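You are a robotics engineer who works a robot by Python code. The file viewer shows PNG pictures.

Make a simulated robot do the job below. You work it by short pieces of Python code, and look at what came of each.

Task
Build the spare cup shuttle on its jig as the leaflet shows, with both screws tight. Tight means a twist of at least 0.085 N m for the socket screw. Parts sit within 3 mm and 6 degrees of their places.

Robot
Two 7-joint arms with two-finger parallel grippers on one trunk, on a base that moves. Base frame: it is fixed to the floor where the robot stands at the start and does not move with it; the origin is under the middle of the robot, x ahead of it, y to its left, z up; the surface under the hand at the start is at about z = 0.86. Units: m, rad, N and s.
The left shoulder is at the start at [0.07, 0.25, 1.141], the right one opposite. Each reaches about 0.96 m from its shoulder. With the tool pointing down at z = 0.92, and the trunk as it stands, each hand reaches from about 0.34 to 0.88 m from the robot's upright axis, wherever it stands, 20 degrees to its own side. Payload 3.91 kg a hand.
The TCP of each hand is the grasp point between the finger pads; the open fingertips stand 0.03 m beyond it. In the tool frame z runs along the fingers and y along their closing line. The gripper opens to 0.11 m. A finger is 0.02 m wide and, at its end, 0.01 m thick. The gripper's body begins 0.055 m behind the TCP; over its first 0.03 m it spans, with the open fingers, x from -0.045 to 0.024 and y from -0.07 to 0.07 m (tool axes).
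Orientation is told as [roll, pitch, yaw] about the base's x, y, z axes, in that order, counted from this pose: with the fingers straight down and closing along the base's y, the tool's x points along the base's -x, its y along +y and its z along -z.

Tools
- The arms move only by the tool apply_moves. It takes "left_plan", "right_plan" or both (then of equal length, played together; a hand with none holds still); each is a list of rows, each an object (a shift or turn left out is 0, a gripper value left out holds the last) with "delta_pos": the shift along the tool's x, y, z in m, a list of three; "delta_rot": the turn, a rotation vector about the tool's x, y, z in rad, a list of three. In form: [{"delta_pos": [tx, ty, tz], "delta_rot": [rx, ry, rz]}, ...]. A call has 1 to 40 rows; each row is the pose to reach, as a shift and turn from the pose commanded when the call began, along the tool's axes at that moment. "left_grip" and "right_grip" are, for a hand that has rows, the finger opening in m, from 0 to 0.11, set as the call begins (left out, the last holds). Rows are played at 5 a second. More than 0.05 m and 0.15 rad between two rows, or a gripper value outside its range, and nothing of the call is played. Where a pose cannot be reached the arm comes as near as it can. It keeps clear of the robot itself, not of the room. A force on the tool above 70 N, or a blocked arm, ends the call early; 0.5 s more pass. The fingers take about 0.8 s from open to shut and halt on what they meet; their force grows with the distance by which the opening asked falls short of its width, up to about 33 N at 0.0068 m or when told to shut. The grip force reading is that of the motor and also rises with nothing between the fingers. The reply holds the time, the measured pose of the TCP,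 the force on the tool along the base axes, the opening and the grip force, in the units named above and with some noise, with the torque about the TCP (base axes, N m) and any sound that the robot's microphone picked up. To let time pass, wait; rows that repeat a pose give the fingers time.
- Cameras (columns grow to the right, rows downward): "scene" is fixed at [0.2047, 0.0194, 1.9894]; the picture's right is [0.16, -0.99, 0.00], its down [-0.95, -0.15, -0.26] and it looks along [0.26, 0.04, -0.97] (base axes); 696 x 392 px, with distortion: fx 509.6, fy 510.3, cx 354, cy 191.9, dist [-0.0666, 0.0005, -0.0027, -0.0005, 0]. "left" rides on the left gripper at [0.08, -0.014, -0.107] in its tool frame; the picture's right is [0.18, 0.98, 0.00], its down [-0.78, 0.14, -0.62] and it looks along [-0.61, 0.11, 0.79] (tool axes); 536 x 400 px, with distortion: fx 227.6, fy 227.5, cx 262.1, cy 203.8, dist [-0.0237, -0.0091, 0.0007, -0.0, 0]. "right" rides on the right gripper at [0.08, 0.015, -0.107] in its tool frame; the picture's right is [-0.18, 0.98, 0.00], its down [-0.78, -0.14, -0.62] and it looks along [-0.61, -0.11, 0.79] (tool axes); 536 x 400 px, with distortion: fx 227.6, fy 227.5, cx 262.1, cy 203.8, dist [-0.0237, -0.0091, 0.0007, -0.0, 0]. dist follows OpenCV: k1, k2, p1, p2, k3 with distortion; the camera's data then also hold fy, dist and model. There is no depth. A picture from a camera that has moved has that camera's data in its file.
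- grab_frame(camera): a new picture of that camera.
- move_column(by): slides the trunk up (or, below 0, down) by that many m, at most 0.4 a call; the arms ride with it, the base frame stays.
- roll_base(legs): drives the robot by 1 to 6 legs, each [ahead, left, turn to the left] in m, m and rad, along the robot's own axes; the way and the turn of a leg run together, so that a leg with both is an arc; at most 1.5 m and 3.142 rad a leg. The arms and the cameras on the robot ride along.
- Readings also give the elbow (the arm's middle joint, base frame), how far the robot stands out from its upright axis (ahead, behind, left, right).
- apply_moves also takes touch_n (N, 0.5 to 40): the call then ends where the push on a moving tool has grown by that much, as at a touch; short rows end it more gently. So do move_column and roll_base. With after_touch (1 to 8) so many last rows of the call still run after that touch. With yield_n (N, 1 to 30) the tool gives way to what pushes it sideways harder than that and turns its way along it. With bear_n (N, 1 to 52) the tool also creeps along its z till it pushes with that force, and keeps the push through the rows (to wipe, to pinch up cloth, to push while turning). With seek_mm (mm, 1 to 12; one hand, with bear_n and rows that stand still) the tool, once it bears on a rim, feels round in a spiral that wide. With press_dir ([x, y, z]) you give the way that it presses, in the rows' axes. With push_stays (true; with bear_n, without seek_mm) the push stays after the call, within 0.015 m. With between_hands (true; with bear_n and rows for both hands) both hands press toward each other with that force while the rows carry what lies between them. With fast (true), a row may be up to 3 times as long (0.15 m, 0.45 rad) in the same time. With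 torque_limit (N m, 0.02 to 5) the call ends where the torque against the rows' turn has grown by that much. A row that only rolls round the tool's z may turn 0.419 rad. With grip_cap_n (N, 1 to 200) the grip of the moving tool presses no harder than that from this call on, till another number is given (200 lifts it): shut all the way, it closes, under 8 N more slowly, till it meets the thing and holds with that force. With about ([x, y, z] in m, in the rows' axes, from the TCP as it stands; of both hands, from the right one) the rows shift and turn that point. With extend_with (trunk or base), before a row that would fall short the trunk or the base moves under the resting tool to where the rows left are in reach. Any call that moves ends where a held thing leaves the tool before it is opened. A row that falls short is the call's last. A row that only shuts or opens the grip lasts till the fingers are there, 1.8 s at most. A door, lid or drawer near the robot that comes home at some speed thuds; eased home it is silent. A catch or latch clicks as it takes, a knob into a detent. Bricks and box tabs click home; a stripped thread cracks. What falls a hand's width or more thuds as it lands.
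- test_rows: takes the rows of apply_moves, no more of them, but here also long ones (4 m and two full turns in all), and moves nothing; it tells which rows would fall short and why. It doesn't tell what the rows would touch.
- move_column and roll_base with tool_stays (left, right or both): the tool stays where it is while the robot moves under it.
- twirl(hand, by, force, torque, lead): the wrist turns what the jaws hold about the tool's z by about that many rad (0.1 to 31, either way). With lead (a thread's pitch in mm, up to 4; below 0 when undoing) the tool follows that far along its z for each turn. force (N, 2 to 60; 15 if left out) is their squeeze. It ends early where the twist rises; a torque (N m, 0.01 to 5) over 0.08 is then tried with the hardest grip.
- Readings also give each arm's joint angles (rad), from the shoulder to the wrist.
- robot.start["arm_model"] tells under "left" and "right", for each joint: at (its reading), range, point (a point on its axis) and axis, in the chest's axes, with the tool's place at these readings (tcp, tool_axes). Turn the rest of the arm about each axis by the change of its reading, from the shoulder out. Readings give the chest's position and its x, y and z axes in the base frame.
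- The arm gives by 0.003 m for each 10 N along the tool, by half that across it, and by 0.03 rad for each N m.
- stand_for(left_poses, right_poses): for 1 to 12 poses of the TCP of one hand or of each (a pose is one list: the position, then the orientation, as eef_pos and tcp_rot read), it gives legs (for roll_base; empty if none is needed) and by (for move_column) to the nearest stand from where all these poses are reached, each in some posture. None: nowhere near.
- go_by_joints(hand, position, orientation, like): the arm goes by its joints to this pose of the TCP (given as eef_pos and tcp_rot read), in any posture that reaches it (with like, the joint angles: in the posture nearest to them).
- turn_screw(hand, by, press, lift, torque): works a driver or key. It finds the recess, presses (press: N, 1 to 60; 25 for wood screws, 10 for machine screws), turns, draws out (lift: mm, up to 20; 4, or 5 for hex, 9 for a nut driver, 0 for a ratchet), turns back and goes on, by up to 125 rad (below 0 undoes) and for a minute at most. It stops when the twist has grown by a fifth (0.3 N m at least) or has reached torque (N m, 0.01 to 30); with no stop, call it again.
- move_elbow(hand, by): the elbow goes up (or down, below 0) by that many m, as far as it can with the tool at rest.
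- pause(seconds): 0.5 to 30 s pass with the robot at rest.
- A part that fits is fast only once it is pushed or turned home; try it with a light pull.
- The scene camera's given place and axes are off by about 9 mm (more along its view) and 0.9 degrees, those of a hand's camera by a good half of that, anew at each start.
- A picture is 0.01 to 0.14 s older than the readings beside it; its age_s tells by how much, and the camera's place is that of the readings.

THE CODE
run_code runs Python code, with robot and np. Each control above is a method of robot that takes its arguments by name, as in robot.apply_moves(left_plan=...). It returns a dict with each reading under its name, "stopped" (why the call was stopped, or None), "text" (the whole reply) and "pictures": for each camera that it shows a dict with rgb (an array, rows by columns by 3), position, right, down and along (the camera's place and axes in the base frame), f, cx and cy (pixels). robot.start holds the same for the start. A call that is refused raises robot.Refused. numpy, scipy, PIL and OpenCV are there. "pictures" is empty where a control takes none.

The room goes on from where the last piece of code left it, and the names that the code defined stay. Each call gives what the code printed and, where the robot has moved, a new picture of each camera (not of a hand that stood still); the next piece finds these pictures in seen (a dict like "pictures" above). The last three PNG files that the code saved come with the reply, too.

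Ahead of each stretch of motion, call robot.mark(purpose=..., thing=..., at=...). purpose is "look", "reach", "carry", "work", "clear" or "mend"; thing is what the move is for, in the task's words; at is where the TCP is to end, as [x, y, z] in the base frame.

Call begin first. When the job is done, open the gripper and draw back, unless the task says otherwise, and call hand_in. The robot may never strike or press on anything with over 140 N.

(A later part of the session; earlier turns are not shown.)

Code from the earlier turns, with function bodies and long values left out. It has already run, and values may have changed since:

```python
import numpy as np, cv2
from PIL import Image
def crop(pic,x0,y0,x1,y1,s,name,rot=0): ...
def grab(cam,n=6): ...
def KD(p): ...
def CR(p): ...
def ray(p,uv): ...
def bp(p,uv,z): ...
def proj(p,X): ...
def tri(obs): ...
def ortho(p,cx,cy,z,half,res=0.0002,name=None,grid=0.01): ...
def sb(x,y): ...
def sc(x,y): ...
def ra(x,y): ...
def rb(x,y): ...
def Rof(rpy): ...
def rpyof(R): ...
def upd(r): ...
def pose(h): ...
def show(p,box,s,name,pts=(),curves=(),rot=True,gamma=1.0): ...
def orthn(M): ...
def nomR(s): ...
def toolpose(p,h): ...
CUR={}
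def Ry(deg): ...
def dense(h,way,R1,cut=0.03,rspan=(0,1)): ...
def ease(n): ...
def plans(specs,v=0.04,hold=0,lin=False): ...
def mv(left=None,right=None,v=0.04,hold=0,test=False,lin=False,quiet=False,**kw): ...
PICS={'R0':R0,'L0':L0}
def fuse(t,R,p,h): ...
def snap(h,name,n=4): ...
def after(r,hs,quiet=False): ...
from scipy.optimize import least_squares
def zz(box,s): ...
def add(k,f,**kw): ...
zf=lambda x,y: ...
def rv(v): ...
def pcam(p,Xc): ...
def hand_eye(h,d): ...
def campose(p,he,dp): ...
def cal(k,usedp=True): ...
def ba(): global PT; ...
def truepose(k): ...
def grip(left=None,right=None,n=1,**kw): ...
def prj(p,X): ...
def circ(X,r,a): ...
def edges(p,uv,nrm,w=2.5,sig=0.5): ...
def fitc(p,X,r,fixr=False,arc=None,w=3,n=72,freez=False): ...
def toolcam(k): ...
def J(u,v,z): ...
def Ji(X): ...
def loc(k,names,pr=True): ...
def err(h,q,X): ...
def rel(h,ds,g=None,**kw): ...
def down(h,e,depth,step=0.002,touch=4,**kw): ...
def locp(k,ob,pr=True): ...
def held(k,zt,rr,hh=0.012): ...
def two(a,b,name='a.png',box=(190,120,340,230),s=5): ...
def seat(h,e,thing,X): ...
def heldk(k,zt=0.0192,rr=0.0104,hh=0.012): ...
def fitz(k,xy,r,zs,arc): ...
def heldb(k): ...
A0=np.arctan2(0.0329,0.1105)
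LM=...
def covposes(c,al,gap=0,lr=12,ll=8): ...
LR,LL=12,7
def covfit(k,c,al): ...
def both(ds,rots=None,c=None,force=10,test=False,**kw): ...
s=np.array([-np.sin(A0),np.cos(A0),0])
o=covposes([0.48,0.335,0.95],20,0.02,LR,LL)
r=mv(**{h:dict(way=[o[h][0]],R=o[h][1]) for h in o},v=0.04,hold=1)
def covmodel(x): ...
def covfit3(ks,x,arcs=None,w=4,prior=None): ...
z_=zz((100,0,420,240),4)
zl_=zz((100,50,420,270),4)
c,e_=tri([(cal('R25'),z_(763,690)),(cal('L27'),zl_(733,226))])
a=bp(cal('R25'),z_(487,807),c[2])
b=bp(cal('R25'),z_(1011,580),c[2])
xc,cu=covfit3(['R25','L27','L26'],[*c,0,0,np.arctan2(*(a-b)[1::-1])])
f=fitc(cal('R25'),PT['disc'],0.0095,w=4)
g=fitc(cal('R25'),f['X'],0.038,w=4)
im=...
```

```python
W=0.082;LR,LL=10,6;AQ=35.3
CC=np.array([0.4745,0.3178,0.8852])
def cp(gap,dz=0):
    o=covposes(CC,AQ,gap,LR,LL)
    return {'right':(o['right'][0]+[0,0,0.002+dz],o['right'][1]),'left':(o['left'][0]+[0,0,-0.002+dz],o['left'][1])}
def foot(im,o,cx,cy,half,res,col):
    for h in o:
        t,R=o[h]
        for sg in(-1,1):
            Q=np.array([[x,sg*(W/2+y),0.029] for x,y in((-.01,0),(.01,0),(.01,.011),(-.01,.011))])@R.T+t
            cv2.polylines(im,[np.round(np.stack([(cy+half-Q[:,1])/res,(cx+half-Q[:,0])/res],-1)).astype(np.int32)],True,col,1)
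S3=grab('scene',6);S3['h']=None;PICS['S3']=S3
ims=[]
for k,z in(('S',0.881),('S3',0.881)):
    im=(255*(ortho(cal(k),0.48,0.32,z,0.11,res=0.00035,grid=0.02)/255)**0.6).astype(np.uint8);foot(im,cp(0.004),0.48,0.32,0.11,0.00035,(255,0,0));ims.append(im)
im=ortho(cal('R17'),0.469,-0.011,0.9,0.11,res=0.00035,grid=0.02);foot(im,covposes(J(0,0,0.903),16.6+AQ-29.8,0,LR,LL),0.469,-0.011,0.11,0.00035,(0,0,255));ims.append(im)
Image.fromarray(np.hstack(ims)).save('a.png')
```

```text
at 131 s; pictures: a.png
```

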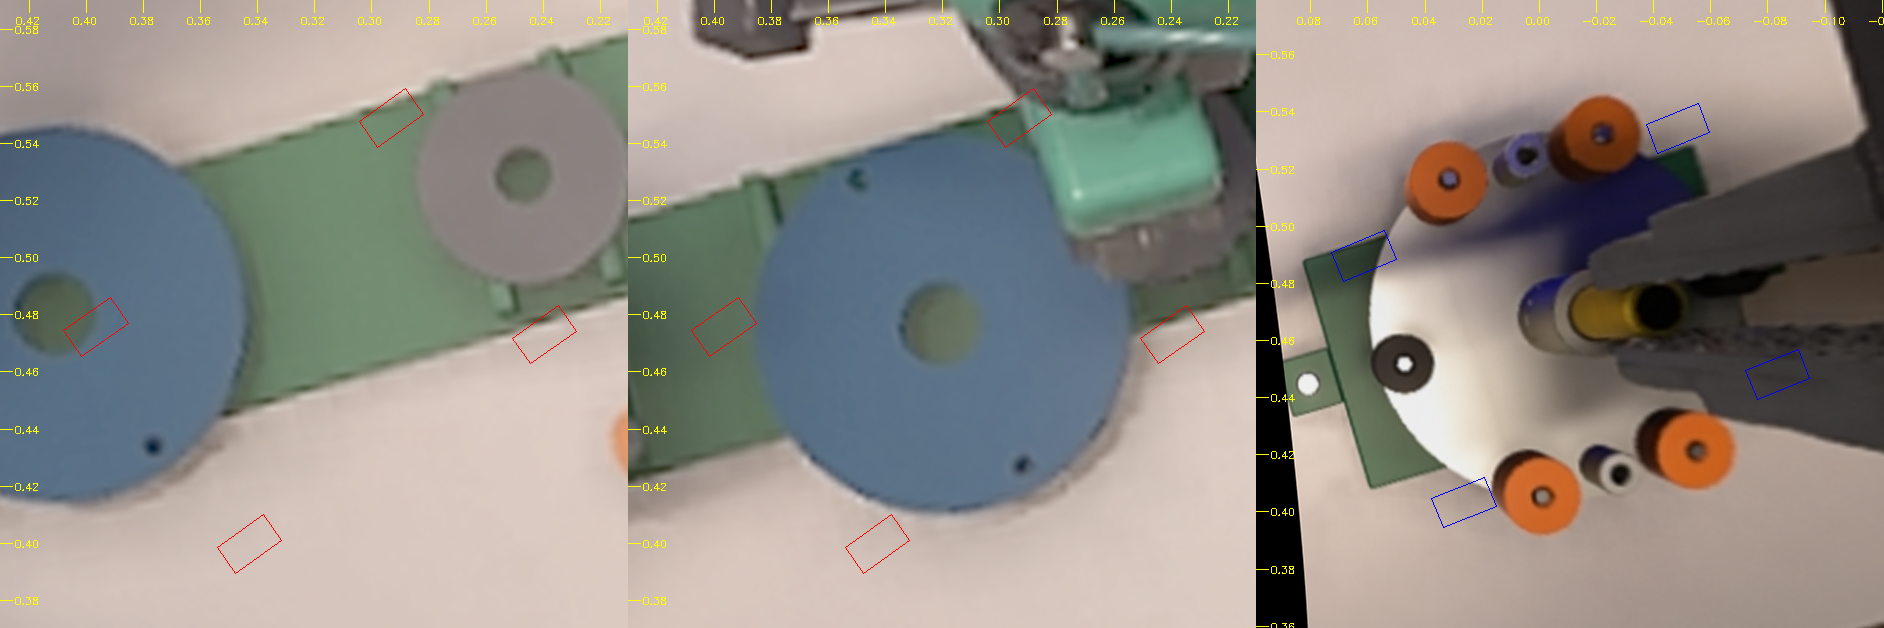

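```python
WH={'right':0.082,'left':0.074};AQ=34.2
def covposes(c,al,gap=0,lr=12,ll=8):
    s=np.array([-np.sin(np.radians(al)),np.cos(np.radians(al)),0]);out={}
    for h,sg,le in(('right',-1,lr),('left',1,ll)):
        d=np.sqrt(0.066**2-(WH[h]/2+.0005)**2)+gap
        R=Ry(al-90)@rv([0,-sg*np.radians(le),0]);out[h]=(np.array(c)+sg*d*s-R@np.array([-sg*0.0103,0,0.022]),R)
    return out
o=cp(0.003,0.018)
robot.mark(purpose='mend',thing='blue cover',at=[float(v) for v in cp(0)['right'][0]])
CUR['left']=truepose('L27');CUR['right']=truepose('R25')
r=mv(**{h:dict(way=[o[h][0]+[0,0,0.015],o[h][0]],R=o[h][1],g=WH[h]) for h in o},v=0.02,hold=2)
snap('left','L28');snap('right','R26')
x2,cu=covfit3(['R26'],xc)
f=fitc(cal('L28'),xc[:3],0.0143,fixr=True);print(f['X'],f['med'])
print({h:(CUR[h][0]-o[h][0]) for h in o})
Image.fromarray(np.hstack([show(PICS['L28'],(100,0,420,260),2.5,None,curves=[f['cu']],gamma=0.6,pts=prj(cal('L28'),np.array([PT['tFL'],PT['tNL']]))),show(PICS['R26'],(100,0,420,260),2.5,None,curves=cu['R26'],gamma=0.6)])).save('a.png')
```

```text
left [0.4348, 0.3745, 0.9215] [0.003, -0.101, -0.971] F [-0.06, -0.11, -0.18] M [0.03, 0.0, 0.02] w 0.0739 0.1 j [1.279, 1.066, -1.33, 2.082, 1.45, -1.524, -0.183]
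right [0.5125, 0.2624, 0.925] [-0.002, 0.178, -0.968] F [-0.23, 0.42, 0.04] M [0.01, 0.0, 0.01] w 0.0815 0.1 j [1.412, 0.023, -1.463, 1.386, -1.646, 1.496, -0.616]
cover c [0.4732 0.3196 0.8861] tilt deg [-2.3009 -0.5635] ang 29.913902271295278 med 0.10087393738805864
[0.4748 0.3192 0.8867] 0.18821029872367534
{'right': array([-0.0004,  0.0011, -0.0001]), 'left': array([-0.0004, -0.0011, -0.0005])}
at 133 s; pictures: scene, right, left, a.png
```

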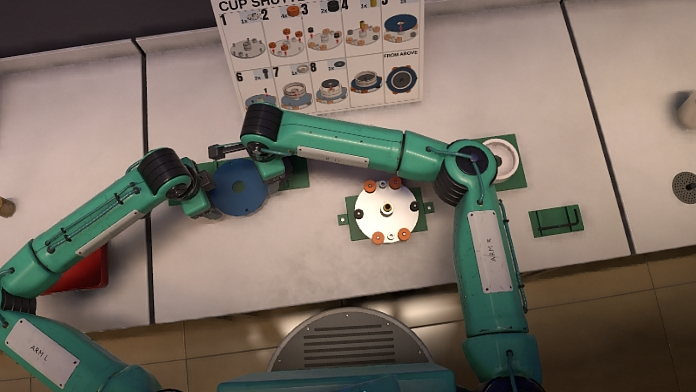

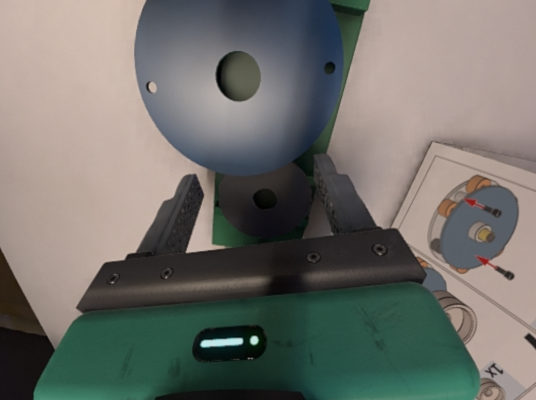

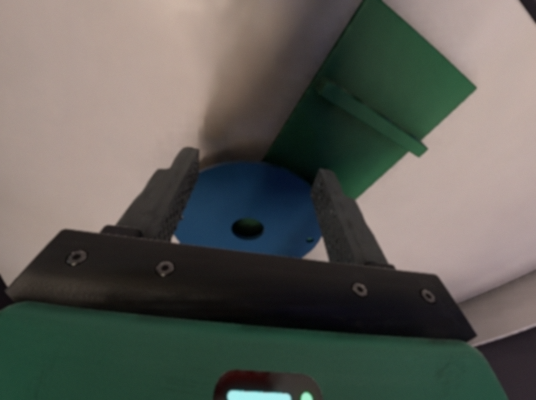

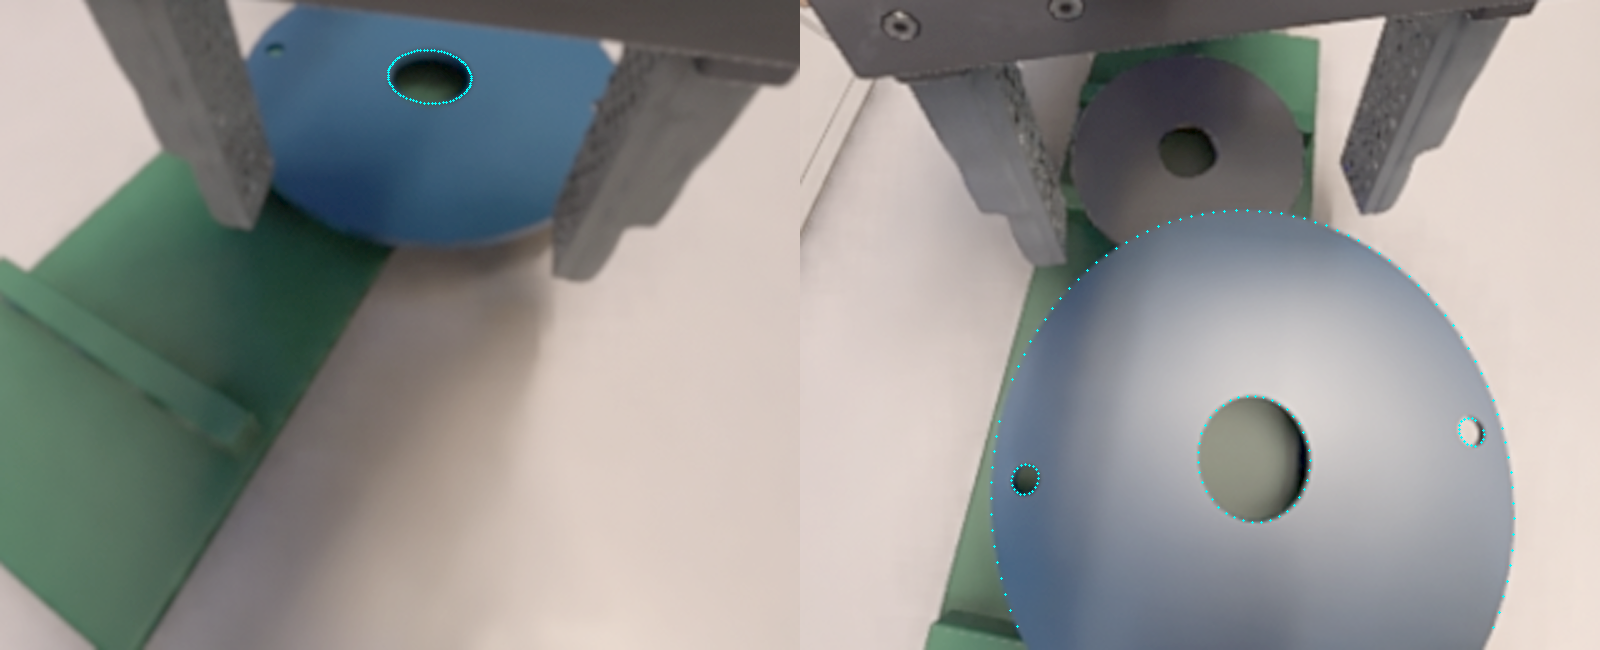

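```python
sh={'right':np.array([-0.001,0.0015,-0.0005]),'left':np.array([0,0.0005,-0.0005])}
CUR['left']=truepose('L28');CUR['right']=truepose('R26')
RC={h:[CUR[h][1],o[h][1]] for h in o}
o1=cp(0.003);o0=cp(0.0008)
r=mv(**{h:dict(way=[o1[h][0]+sh[h],o0[h][0]+sh[h]],cut=0.002) for h in o},v=0.005,hold=3,touch_n=5)
RC={h:orthn(sum(RC[h])+CUR[h][1]) for h in o}
snap('left','L29');snap('right','R27');x2,cu=covfit3(['R27'],xc)
Image.fromarray(np.hstack([show(PICS[k],(150,110,370,250),4,None,gamma=0.6) for k in('L29','R27')])).save('a.png')
```

```text
left [0.4348, 0.3729, 0.9025] [0.003, -0.101, -0.971] F [0.11, -0.12, -0.13] M [0.02, -0.02, 0.0] w 0.0739 0.1 j [1.248, 1.058, -1.346, 2.07, 1.415, -1.494, -0.187]
right [0.5131, 0.2647, 0.907] [-0.002, 0.178, -0.968] F [0.05, -0.14, 0.06] M [-0.03, 0.01, -0.01] w 0.0815 0.1 j [1.389, 0.017, -1.48, 1.379, -1.665, 1.473, -0.618]
cover c [0.4758 0.3195 0.8864] tilt deg [-2.2601 -0.7013] ang 29.95632425733139 med 0.10873196265319447
at 135 s; pictures: scene, right, left, a.png
```

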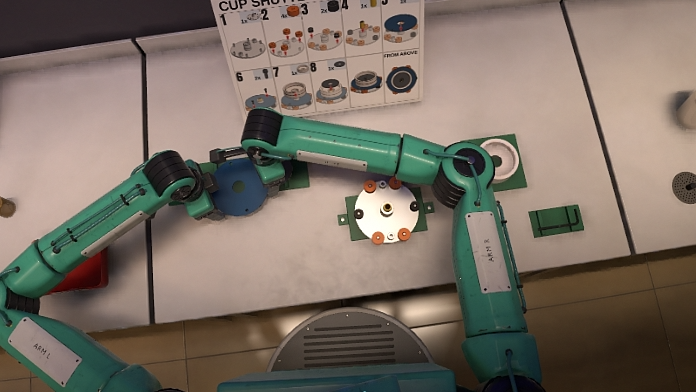

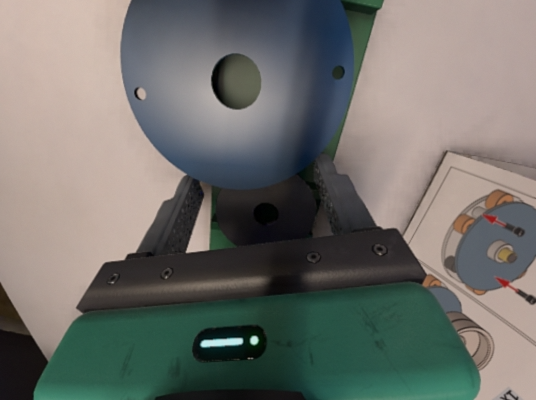

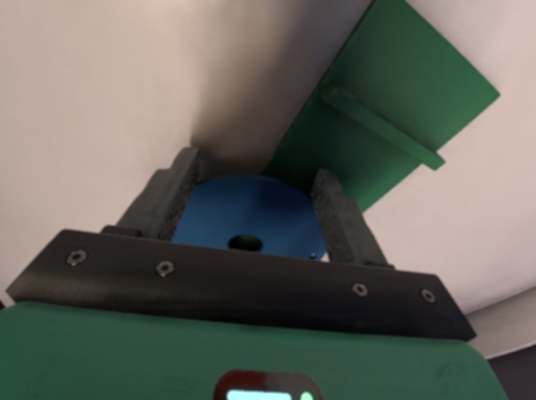

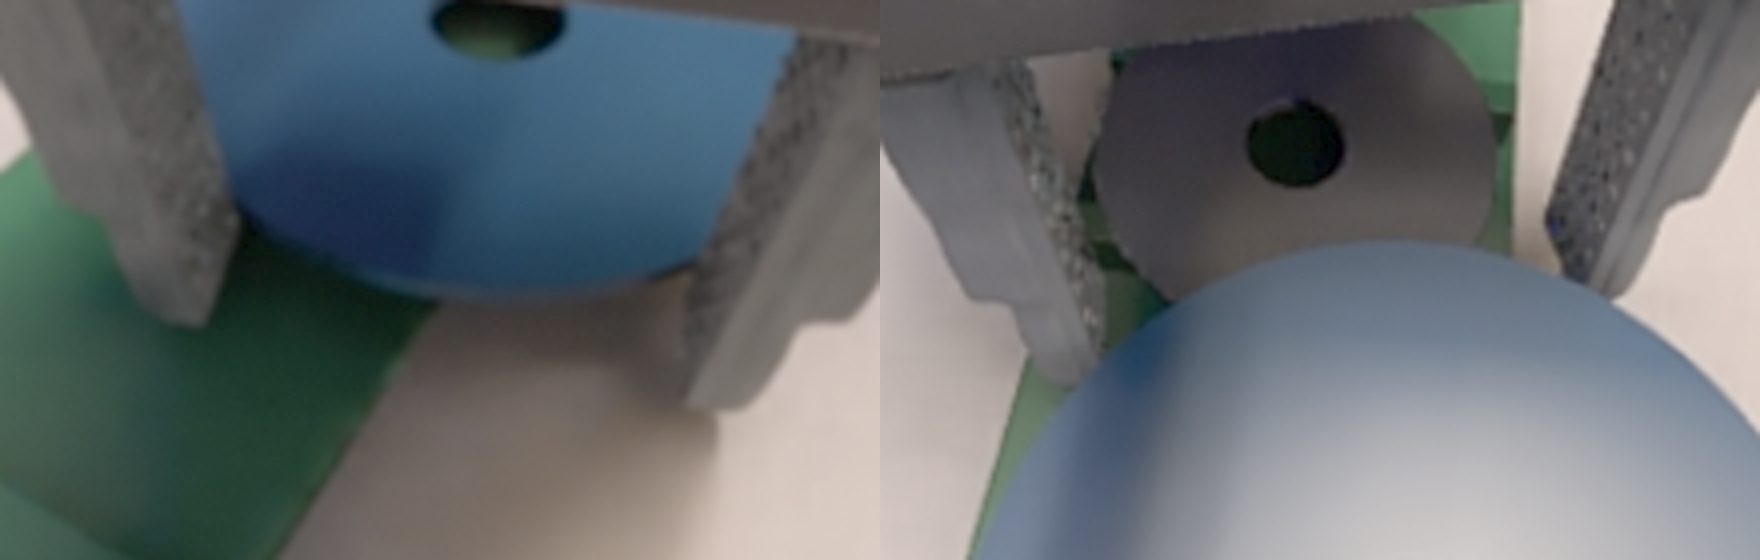

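```python
def both2(dl,dr=None,rots=None,c=None,**kw):
    a={};dr=dl if dr is None else dr
    if rots is None: rots=[[0,0,0]]*len(dl)
    for h,ds in(('left',dl),('right',dr)):
        R=RC[h];a[h+'_plan']=[{'delta_pos':[float(v) for v in R.T@np.array(d,float)],'delta_rot':[float(v) for v in R.T@np.array(w,float)]} for d,w in zip(ds,rots)]
    if c is not None: a['about']=[float(v) for v in RC['right'].T@(np.array(c)-CUR['right'][0])]
    r=after(robot.apply_moves(**a,**kw),['left','right'])
    if not r['stopped']:
        for h in RC: RC[h]=rv(rots[-1])@RC[h]
    print('sep',CUR['left'][0]-CUR['right'][0],r['trunk travel left (down, up)'])
    return r
sq=np.array([-np.sin(np.radians(AQ)),np.cos(np.radians(AQ)),0])
u=list(np.linspace(0.2,1,5))+[1]*3
r=both2([-sq*0.005*k for k in u],[sq*0.005*k for k in u])
snap('right','R28');x2,cu=covfit3(['R28'],x2)
```

```text
left [0.4374, 0.372, 0.9032] [0.004, -0.093, -0.968] F [-5.28, 6.14, 0.75] M [0.13, 0.11, -0.04] w 0.0742 1.1 j [1.248, 1.051, -1.346, 2.065, 1.415, -1.503, -0.183]
right [0.5114, 0.2653, 0.9074] [-0.003, 0.171, -0.971] F [4.16, -6.33, 0.52] M [-0.15, -0.12, -0.06] w 0.0822 0.8 j [1.391, 0.01, -1.484, 1.374, -1.669, 1.478, -0.613]
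sep [-0.074   0.1067 -0.0042] [-0.589, 0.351]
cover c [0.4744 0.3187 0.8866] tilt deg [-2.0192 -1.0482] ang 31.007314594457313 med 0.10196426019551276
at 136 s; pictures: scene
```

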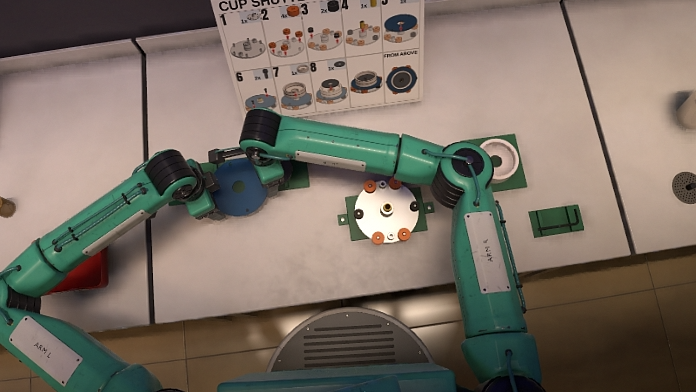

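```python
u=list(np.linspace(0.25,1,4))+[1]
dl=[-sq*0.004*k for k in u];dr=[sq*0.004*k for k in u]
for k in list(ease(6))+[1]*3:
    dl.append(-sq*0.004+[0,0,0.0182*k]);dr.append(sq*0.004+[0,0,0.014*k])
r=both2(dl,dr)
snap('left','L30');snap('right','R29');x3=x2.copy();x3[2]+=0.016;x3[3:5]=0;x3,cu=covfit3(['R29'],x3)
def inhand(k,x):
    t,R=truepose(k);print('in hand',R.T@(x[:3]-t),'ang',np.degrees(x[5]-rpyof(R)[2]))
inhand('R28',x2);inhand('R29',x3)
Image.fromarray(np.hstack([show(PICS[k],(150,110,370,250),4,None,gamma=0.6) for k in('L30','R29')])).save('a.png')
```

```text
left [0.4394, 0.3709, 0.9197] [0.002, -0.082, -0.966] F [-9.48, 14.49, -0.25] M [0.34, 0.21, 0.01] w 0.0745 2.5 j [1.274, 1.044, -1.33, 2.068, 1.44, -1.545, -0.173]
right [0.5109, 0.2664, 0.9215] [-0.001, 0.157, -0.976] F [8.91, -14.97, -0.8] M [-0.32, -0.27, 0.05] w 0.0824 3.0 j [1.414, 0.007, -1.475, 1.377, -1.66, 1.499, -0.6]
sep [-0.0715  0.1045 -0.0018] [-0.589, 0.351]
cover c [0.4747 0.319  0.9022] tilt deg [-0.5009  0.0762] ang 31.197545682336234 med 0.1011307460643034
in hand [ 0.0604 -0.0005  0.0315] ang 86.69837861096684
in hand [ 0.0601 -0.0006  0.029 ] ang 87.11856751845451
at 139 s; pictures: scene, right, left, a.png
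```

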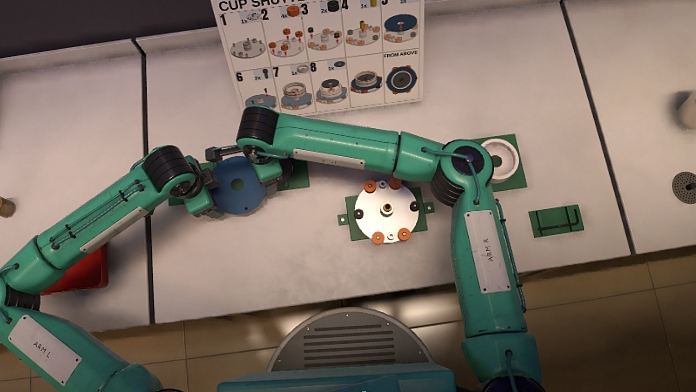

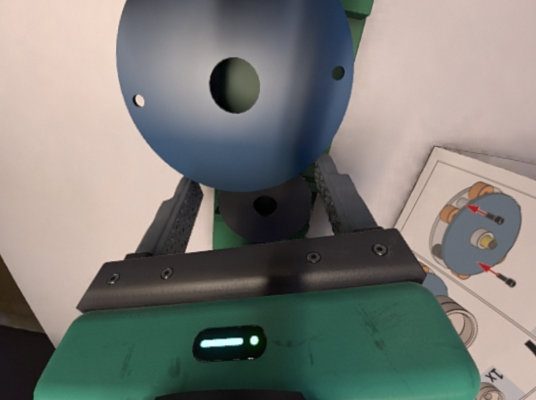

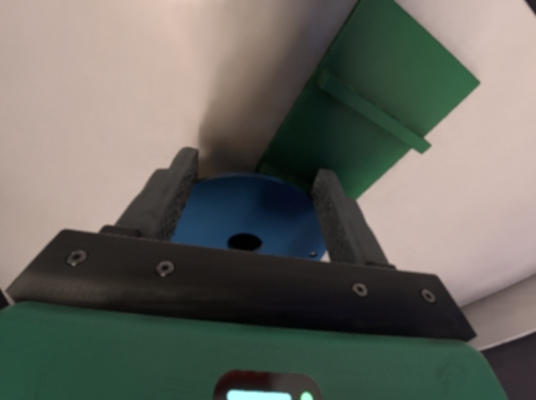

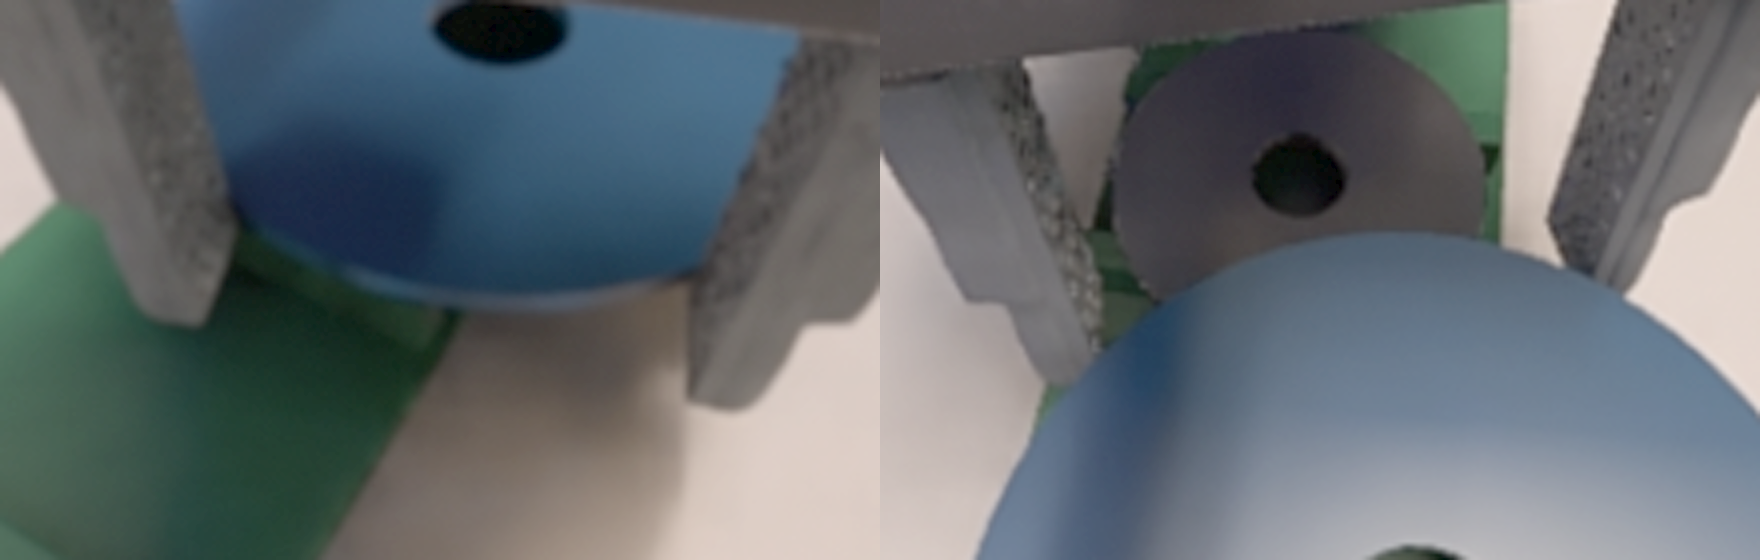

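```python
robot.mark(purpose='carry',thing='blue cover',at=[0.49,-0.07,0.925])
c0=x3[:3].copy();ss=list(ease(28))+[1,1]
D=np.array([0.472-c0[0],0.165-c0[1],0.006])
r=both2([D*s for s in ss],rots=[[0,0,np.radians(-7.3)*s] for s in ss],c=c0)
snap('left','L31');snap('right','R30');x4=x3.copy();x4[:3]+=D;x4[5]-=np.radians(7.3);x4,cu=covfit3(['R30'],x4);inhand('R30',x4)
```

```text
left [0.4426, 0.2198, 0.9254] [0.004, -0.081, -1.093] F [-9.04, 17.49, -0.71] M [0.43, 0.18, -0.04] w 0.0749 4.3 j [1.302, 0.703, -1.368, 2.11, 1.393, -1.618, 0.07]
right [0.5002, 0.1059, 0.9262] [0.003, 0.154, -1.101] F [9.12, -16.62, -0.99] M [-0.4, -0.16, -0.06] w 0.0834 5.2 j [1.389, 0.408, -1.459, 1.843, -1.665, 1.508, -0.412]
sep [-0.0576  0.1139 -0.0008] [-0.589, 0.351]
cover c [0.4711 0.1627 0.9071] tilt deg [-0.8108 -0.0238] ang 24.148971977599164 med 0.1068227289047627
in hand [ 0.0598 -0.0005  0.0287] ang 87.24562719259896
at 146 s; pictures: scene, right, left
```

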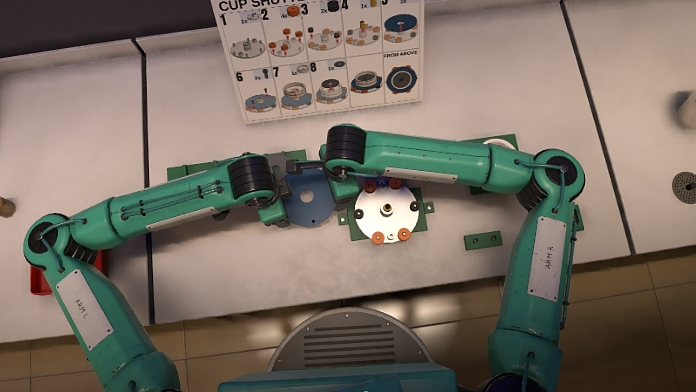

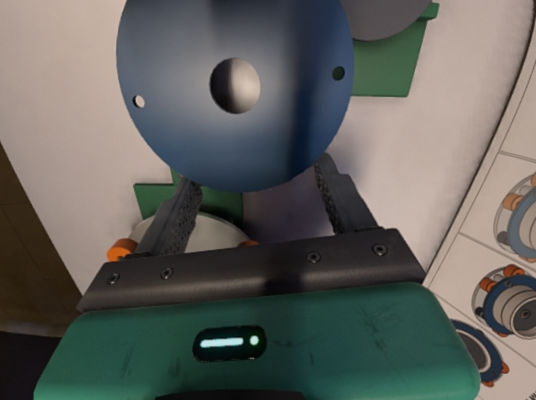

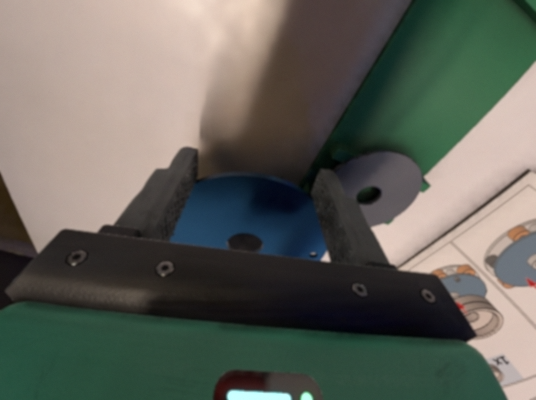

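```python
c0=x4[:3].copy();D=J(0,0,0.937)-c0;da=A0-x4[5]
ss=[0]*3+list(ease(29))+[1]*3;zs=list(ease(9))+[1]*26
r=both2([[D[0]*s,D[1]*s,D[2]*z+0.001*s] for s,z in zip(ss,zs)],[[D[0]*s,D[1]*s,D[2]*z] for s,z in zip(ss,zs)],rots=[[0,0,da*s] for s in ss],c=c0)
snap('left','L32');snap('right','R31');x5=x4.copy();x5[:3]+=D;x5[5]+=da;x5,cu=covfit3(['R31'],x5);inhand('R31',x5)
show(PICS['R31'],(90,0,380,250),4,'a.png',gamma=0.7,pts=prj(cal('R31'),np.array([PT[n] for n in('tabR','jFR','jNR','tRF','tRN')]+[J(0,0,0.9275)])))
```

```text
left [0.447, 0.0477, 0.9571] [0.002, -0.078, -1.235] F [-7.68, 19.43, -0.48] M [0.39, 0.2, -0.04] w 0.075 4.9 j [1.384, 0.262, -1.396, 1.955, 1.426, -1.677, 0.22]
right [0.4887, -0.0722, 0.9554] [0.002, 0.158, -1.241] F [7.66, -18.89, -0.97] M [-0.48, -0.22, -0.14] w 0.0837 6.1 j [1.374, 0.881, -1.365, 2.169, -1.587, 1.539, -0.417]
sep [-0.0417  0.1199  0.0017] [-0.589, 0.351]
cover c [ 0.4678 -0.0122  0.9379] tilt deg [0.5385 0.8484] ang 16.277929547869324 med 0.10776806205949188
in hand [ 0.0599 -0.0004  0.0273] ang 87.398266970221
at 153 s; pictures: scene, right, left, a.png
```

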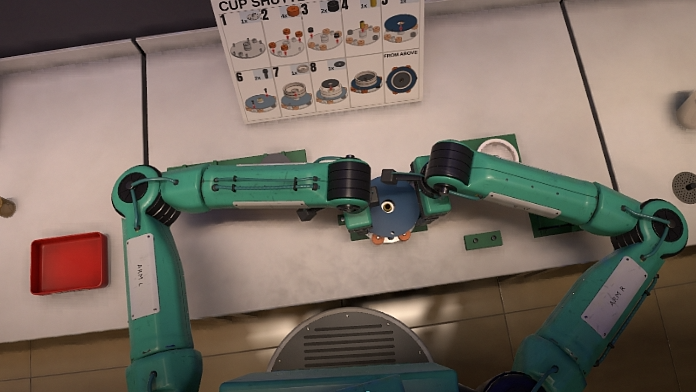

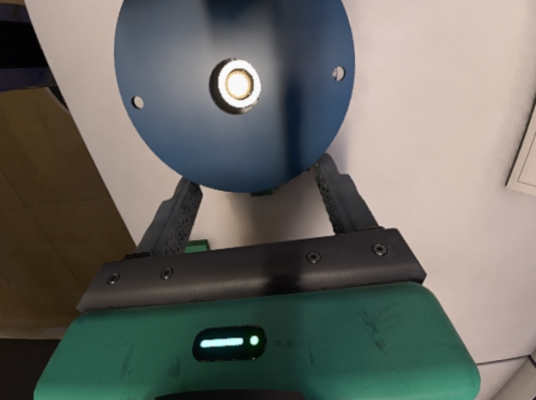

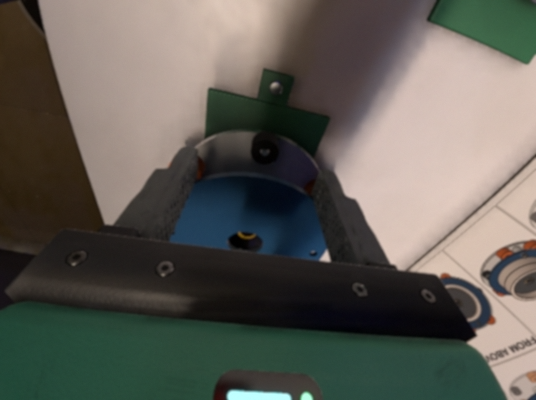

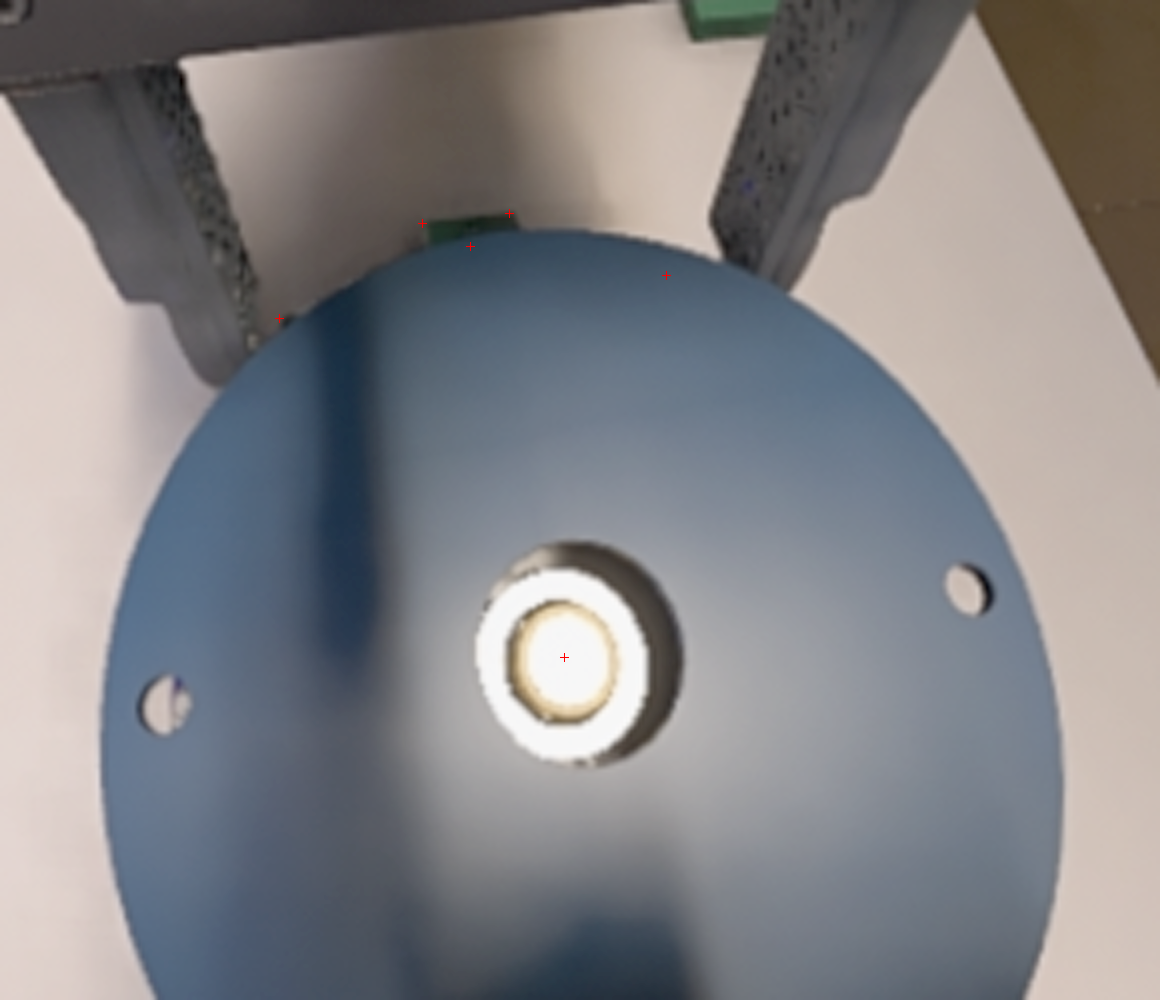

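```python
def hubfit(k):
    p=cal(k);f=fitc(p,LM['hubO'][0],0.0134,fixr=True);print('hub seen at',f['X'],f['med']);return f
f=hubfit('R31');D=np.r_[(f['X']-x5[:3])[:2],0.9218-x5[2]];da=A0-x5[5];ss=list(ease(7))+[1]*3
r=both2([D*s for s in ss],rots=[[0,0,da*s] for s in ss],c=x5[:3])
snap('right','R32');x6=x5.copy();x6[:3]+=D;x6[5]+=da;x6,cu=covfit3(['R32'],x6);inhand('R32',x6);f=hubfit('R32')
show(PICS['R32'],(185,40,285,130),8,'a.png',gamma=0.8,curves=cu['R32']+[f['cu']])
```

```text
hub seen at [ 0.4676 -0.0113  0.9157] 0.3083966238414465
left [0.4461, 0.0485, 0.9414] [0.001, -0.076, -1.228] F [-8.35, 19.6, -0.55] M [0.45, 0.22, -0.08] w 0.0751 5.6 j [1.361, 0.265, -1.417, 1.953, 1.395, -1.662, 0.22]
right [0.4893, -0.0715, 0.9397] [0.002, 0.156, -1.233] F [8.17, -19.67, -1.43] M [-0.43, -0.18, -0.21] w 0.0837 6.0 j [1.347, 0.88, -1.379, 2.166, -1.618, 1.52, -0.429]
sep [-0.0432  0.12    0.0017] [-0.589, 0.351]
cover c [ 0.4679 -0.0119  0.9217] tilt deg [0.1796 0.5301] ang 16.76331013698833 med 0.10776429060545971
in hand [ 0.0598 -0.0005  0.0276] ang 87.46783552943258
hub seen at [ 0.4686 -0.0114  0.9157] 0.5798001071600838
at 155 s; pictures: scene, right, left, a.png
```

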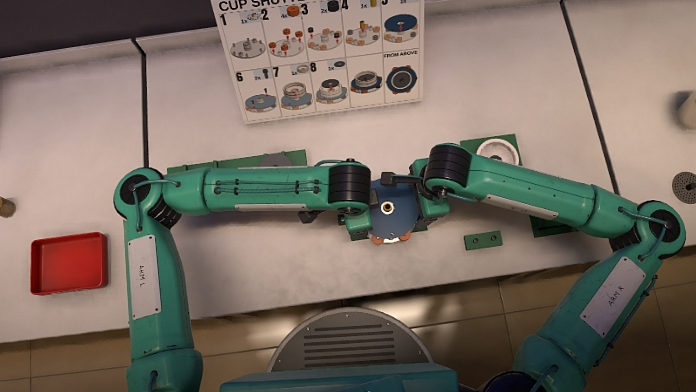

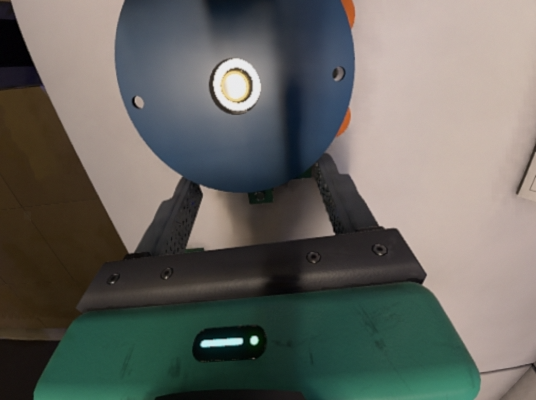

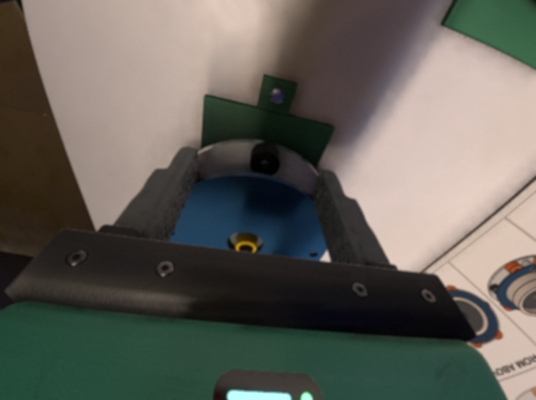

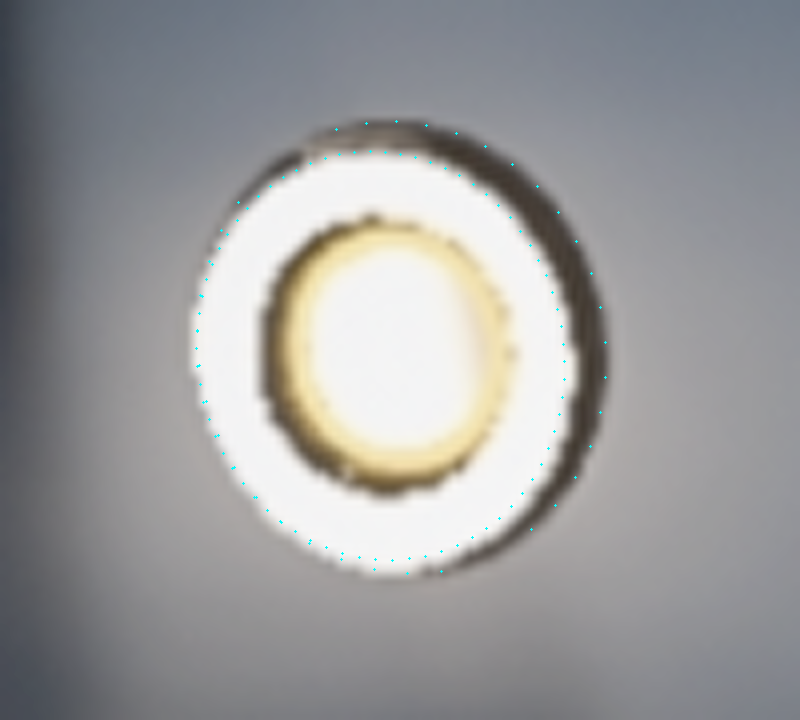

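```python
dx=np.array([0.0007,0.0006,0]);ds=[dx,dx]+[dx+[0,0,-0.0145*k] for k in np.linspace(0.1,1,10)];ds+=[ds[-1]]*2
r=both2(ds,touch_n=5)
snap('right','R33');snap('left','L33');x7=x6.copy();x7[:3]+=CUR['right'][0]-PICS['R32']['t'];x7,cu=covfit3(['R33'],x7);inhand('R33',x7);f=hubfit('R33')
def holes(k,x,name='a.png',s=14):
    p=cal(k);M=covmodel(x);ims=[]
    for u in(0.0576,-0.0576):
        uv=prj(p,M([u,0,0]));ims.append(show(p,(uv[0]-16,uv[1]-16,uv[0]+16,uv[1]+16),s,None,gamma=0.7,curves=[prj(p,circ(J(u,0,0.9014),0.0038,np.linspace(0,6.28,16)))]))
    uv=prj(p,x[:3]);ims.insert(1,show(p,(uv[0]-32,uv[1]-32,uv[0]+32,uv[1]+32),s//2,None,gamma=0.7))
    Image.fromarray(np.hstack(ims)).save(name)
holes('R33',x7)
```

```text
left [0.4473, 0.049, 0.9258] [0.002, -0.074, -1.226] F [-7.9, 19.72, -0.06] M [0.43, 0.16, -0.06] w 0.0751 5.6 j [1.34, 0.269, -1.436, 1.95, 1.367, -1.646, 0.213]
right [0.4907, -0.0706, 0.9255] [0.001, 0.157, -1.232] F [8.17, -19.58, -1.26] M [-0.45, -0.18, -0.07] w 0.0837 5.6 j [1.325, 0.878, -1.393, 2.159, -1.648, 1.503, -0.438]
sep [-0.0434  0.1196  0.0003] [-0.589, 0.351]
cover c [ 0.4681 -0.0112  0.9078] tilt deg [ 0.3011 -1.902 ] ang 16.787024538480356 med 0.18656233437024833
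in hand [ 0.0599 -0.0017  0.0275] ang 87.38779562219541
hub seen at [ 0.4688 -0.0111  0.9157] 0.4726212524490384
at 158 s; pictures: scene, right, left, a.png
```

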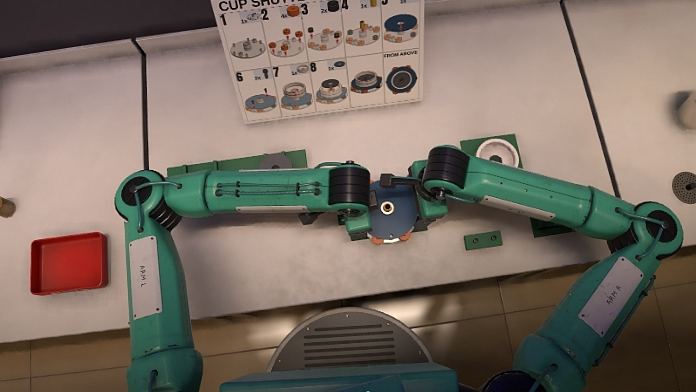

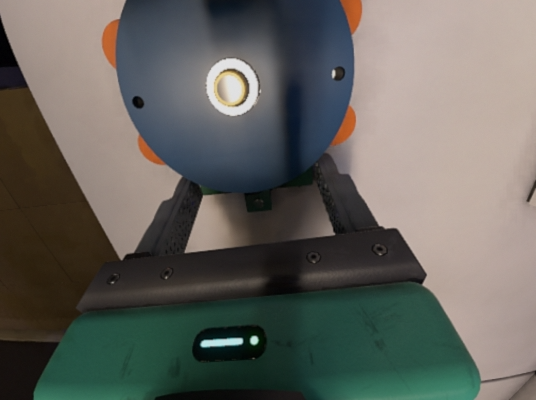

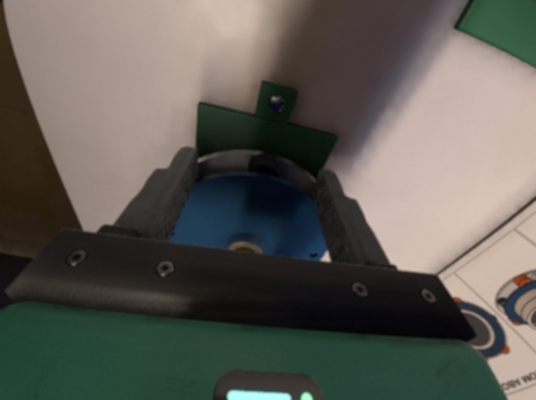

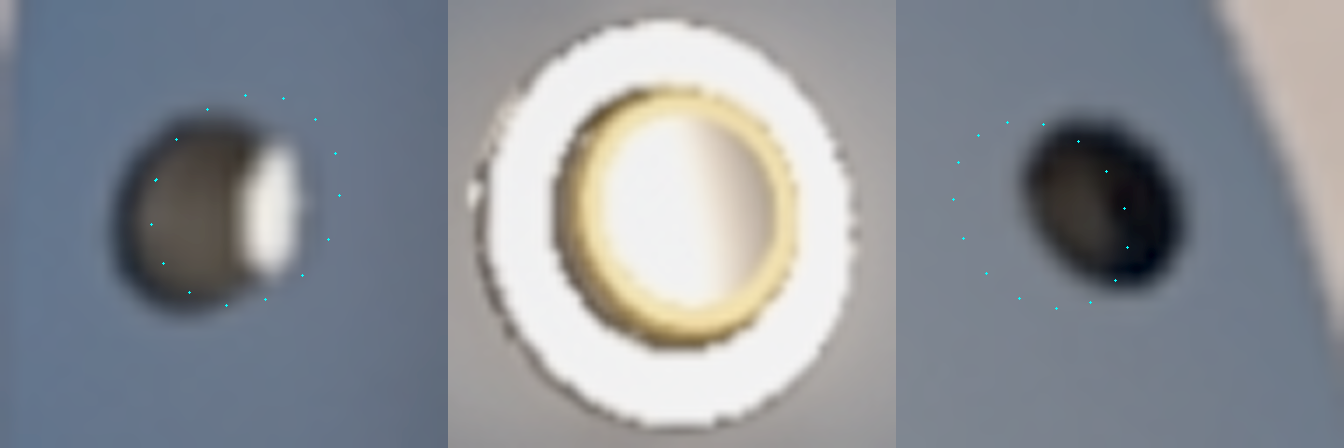

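```python
ks=list(np.linspace(0.2,1,5))+[1]*3
r=both2([[0,0,-0.0045*k] for k in ks],rots=[[0,0,np.radians(-0.12)*min(1,2*k)] for k in ks],c=J(0,0,0.906))
snap('right','R34');x8=x7.copy();x8[2]=0.9044;x8[3:5]=0;x8,cu=covfit3(['R34'],x8,w=2.5);inhand('R34',x8);holes('R34',x8)
```

```text
left [0.4467, 0.0494, 0.9246] [0.007, -0.08, -1.225] F [-5.73, 18.62, 6.31] M [0.38, 0.12, 0.0] w 0.0751 5.6 j [1.337, 0.272, -1.436, 1.951, 1.358, -1.641, 0.213]
right [0.4909, -0.0699, 0.9244] [0.007, 0.161, -1.231] F [7.64, -18.99, 6.87] M [-0.34, -0.17, -0.11] w 0.0837 5.6 j [1.318, 0.88, -1.393, 2.157, -1.653, 1.494, -0.443]
sep [-0.0442  0.1193  0.0002] [-0.589, 0.351]
cover c [ 0.4684 -0.0104  0.9069] tilt deg [ 0.5389 -1.9644] ang 16.774965810440523 med 0.19332673951692347
in hand [ 0.0598 -0.0016  0.0275] ang 87.29928912157409
at 160 s; pictures: scene, a.png
```

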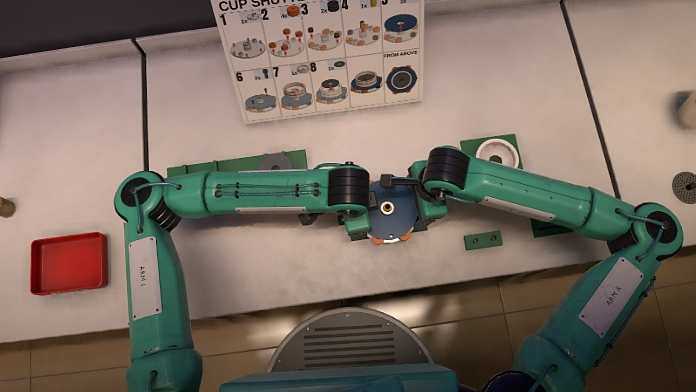

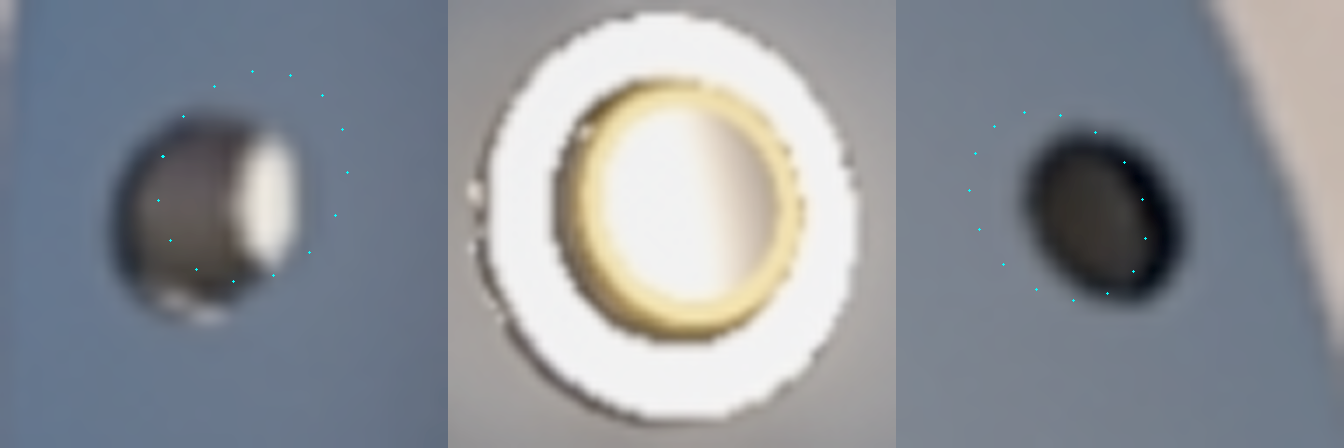

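```python
sq=RC['right'][:,0].copy();sq[2]=0;sq/=np.linalg.norm(sq)
ks=list(np.linspace(0.2,1,5))+[1]*2;b=np.array([0.0002,-0.0005,0.0028])
r=both2([b*min(1,2*k)+sq*0.004*k for k in ks],[b*min(1,2*k)-sq*0.004*k for k in ks])
snap('right','R35');x9,cu=covfit3(['R35'],x8,w=2.5);holes('R35',x9)
```

```text
left [0.4464, 0.049, 0.925] [0.006, -0.087, -1.229] F [-3.37, 7.11, -0.87] M [0.18, 0.07, -0.07] w 0.0751 5.4 j [1.335, 0.276, -1.435, 1.957, 1.36, -1.635, 0.211]
right [0.491, -0.0719, 0.9244] [0.004, 0.172, -1.229] F [4.27, -7.59, -0.85] M [-0.17, -0.09, -0.14] w 0.0836 5.9 j [1.316, 0.885, -1.389, 2.159, -1.648, 1.491, -0.45]
sep [-0.0446  0.1209  0.0006] [-0.589, 0.351]
cover c [ 0.4686 -0.0117  0.9071] tilt deg [ 0.0588 -1.0465] ang 16.84953200343587 med 0.11517168522825426
at 161 s; pictures: scene, a.png
```

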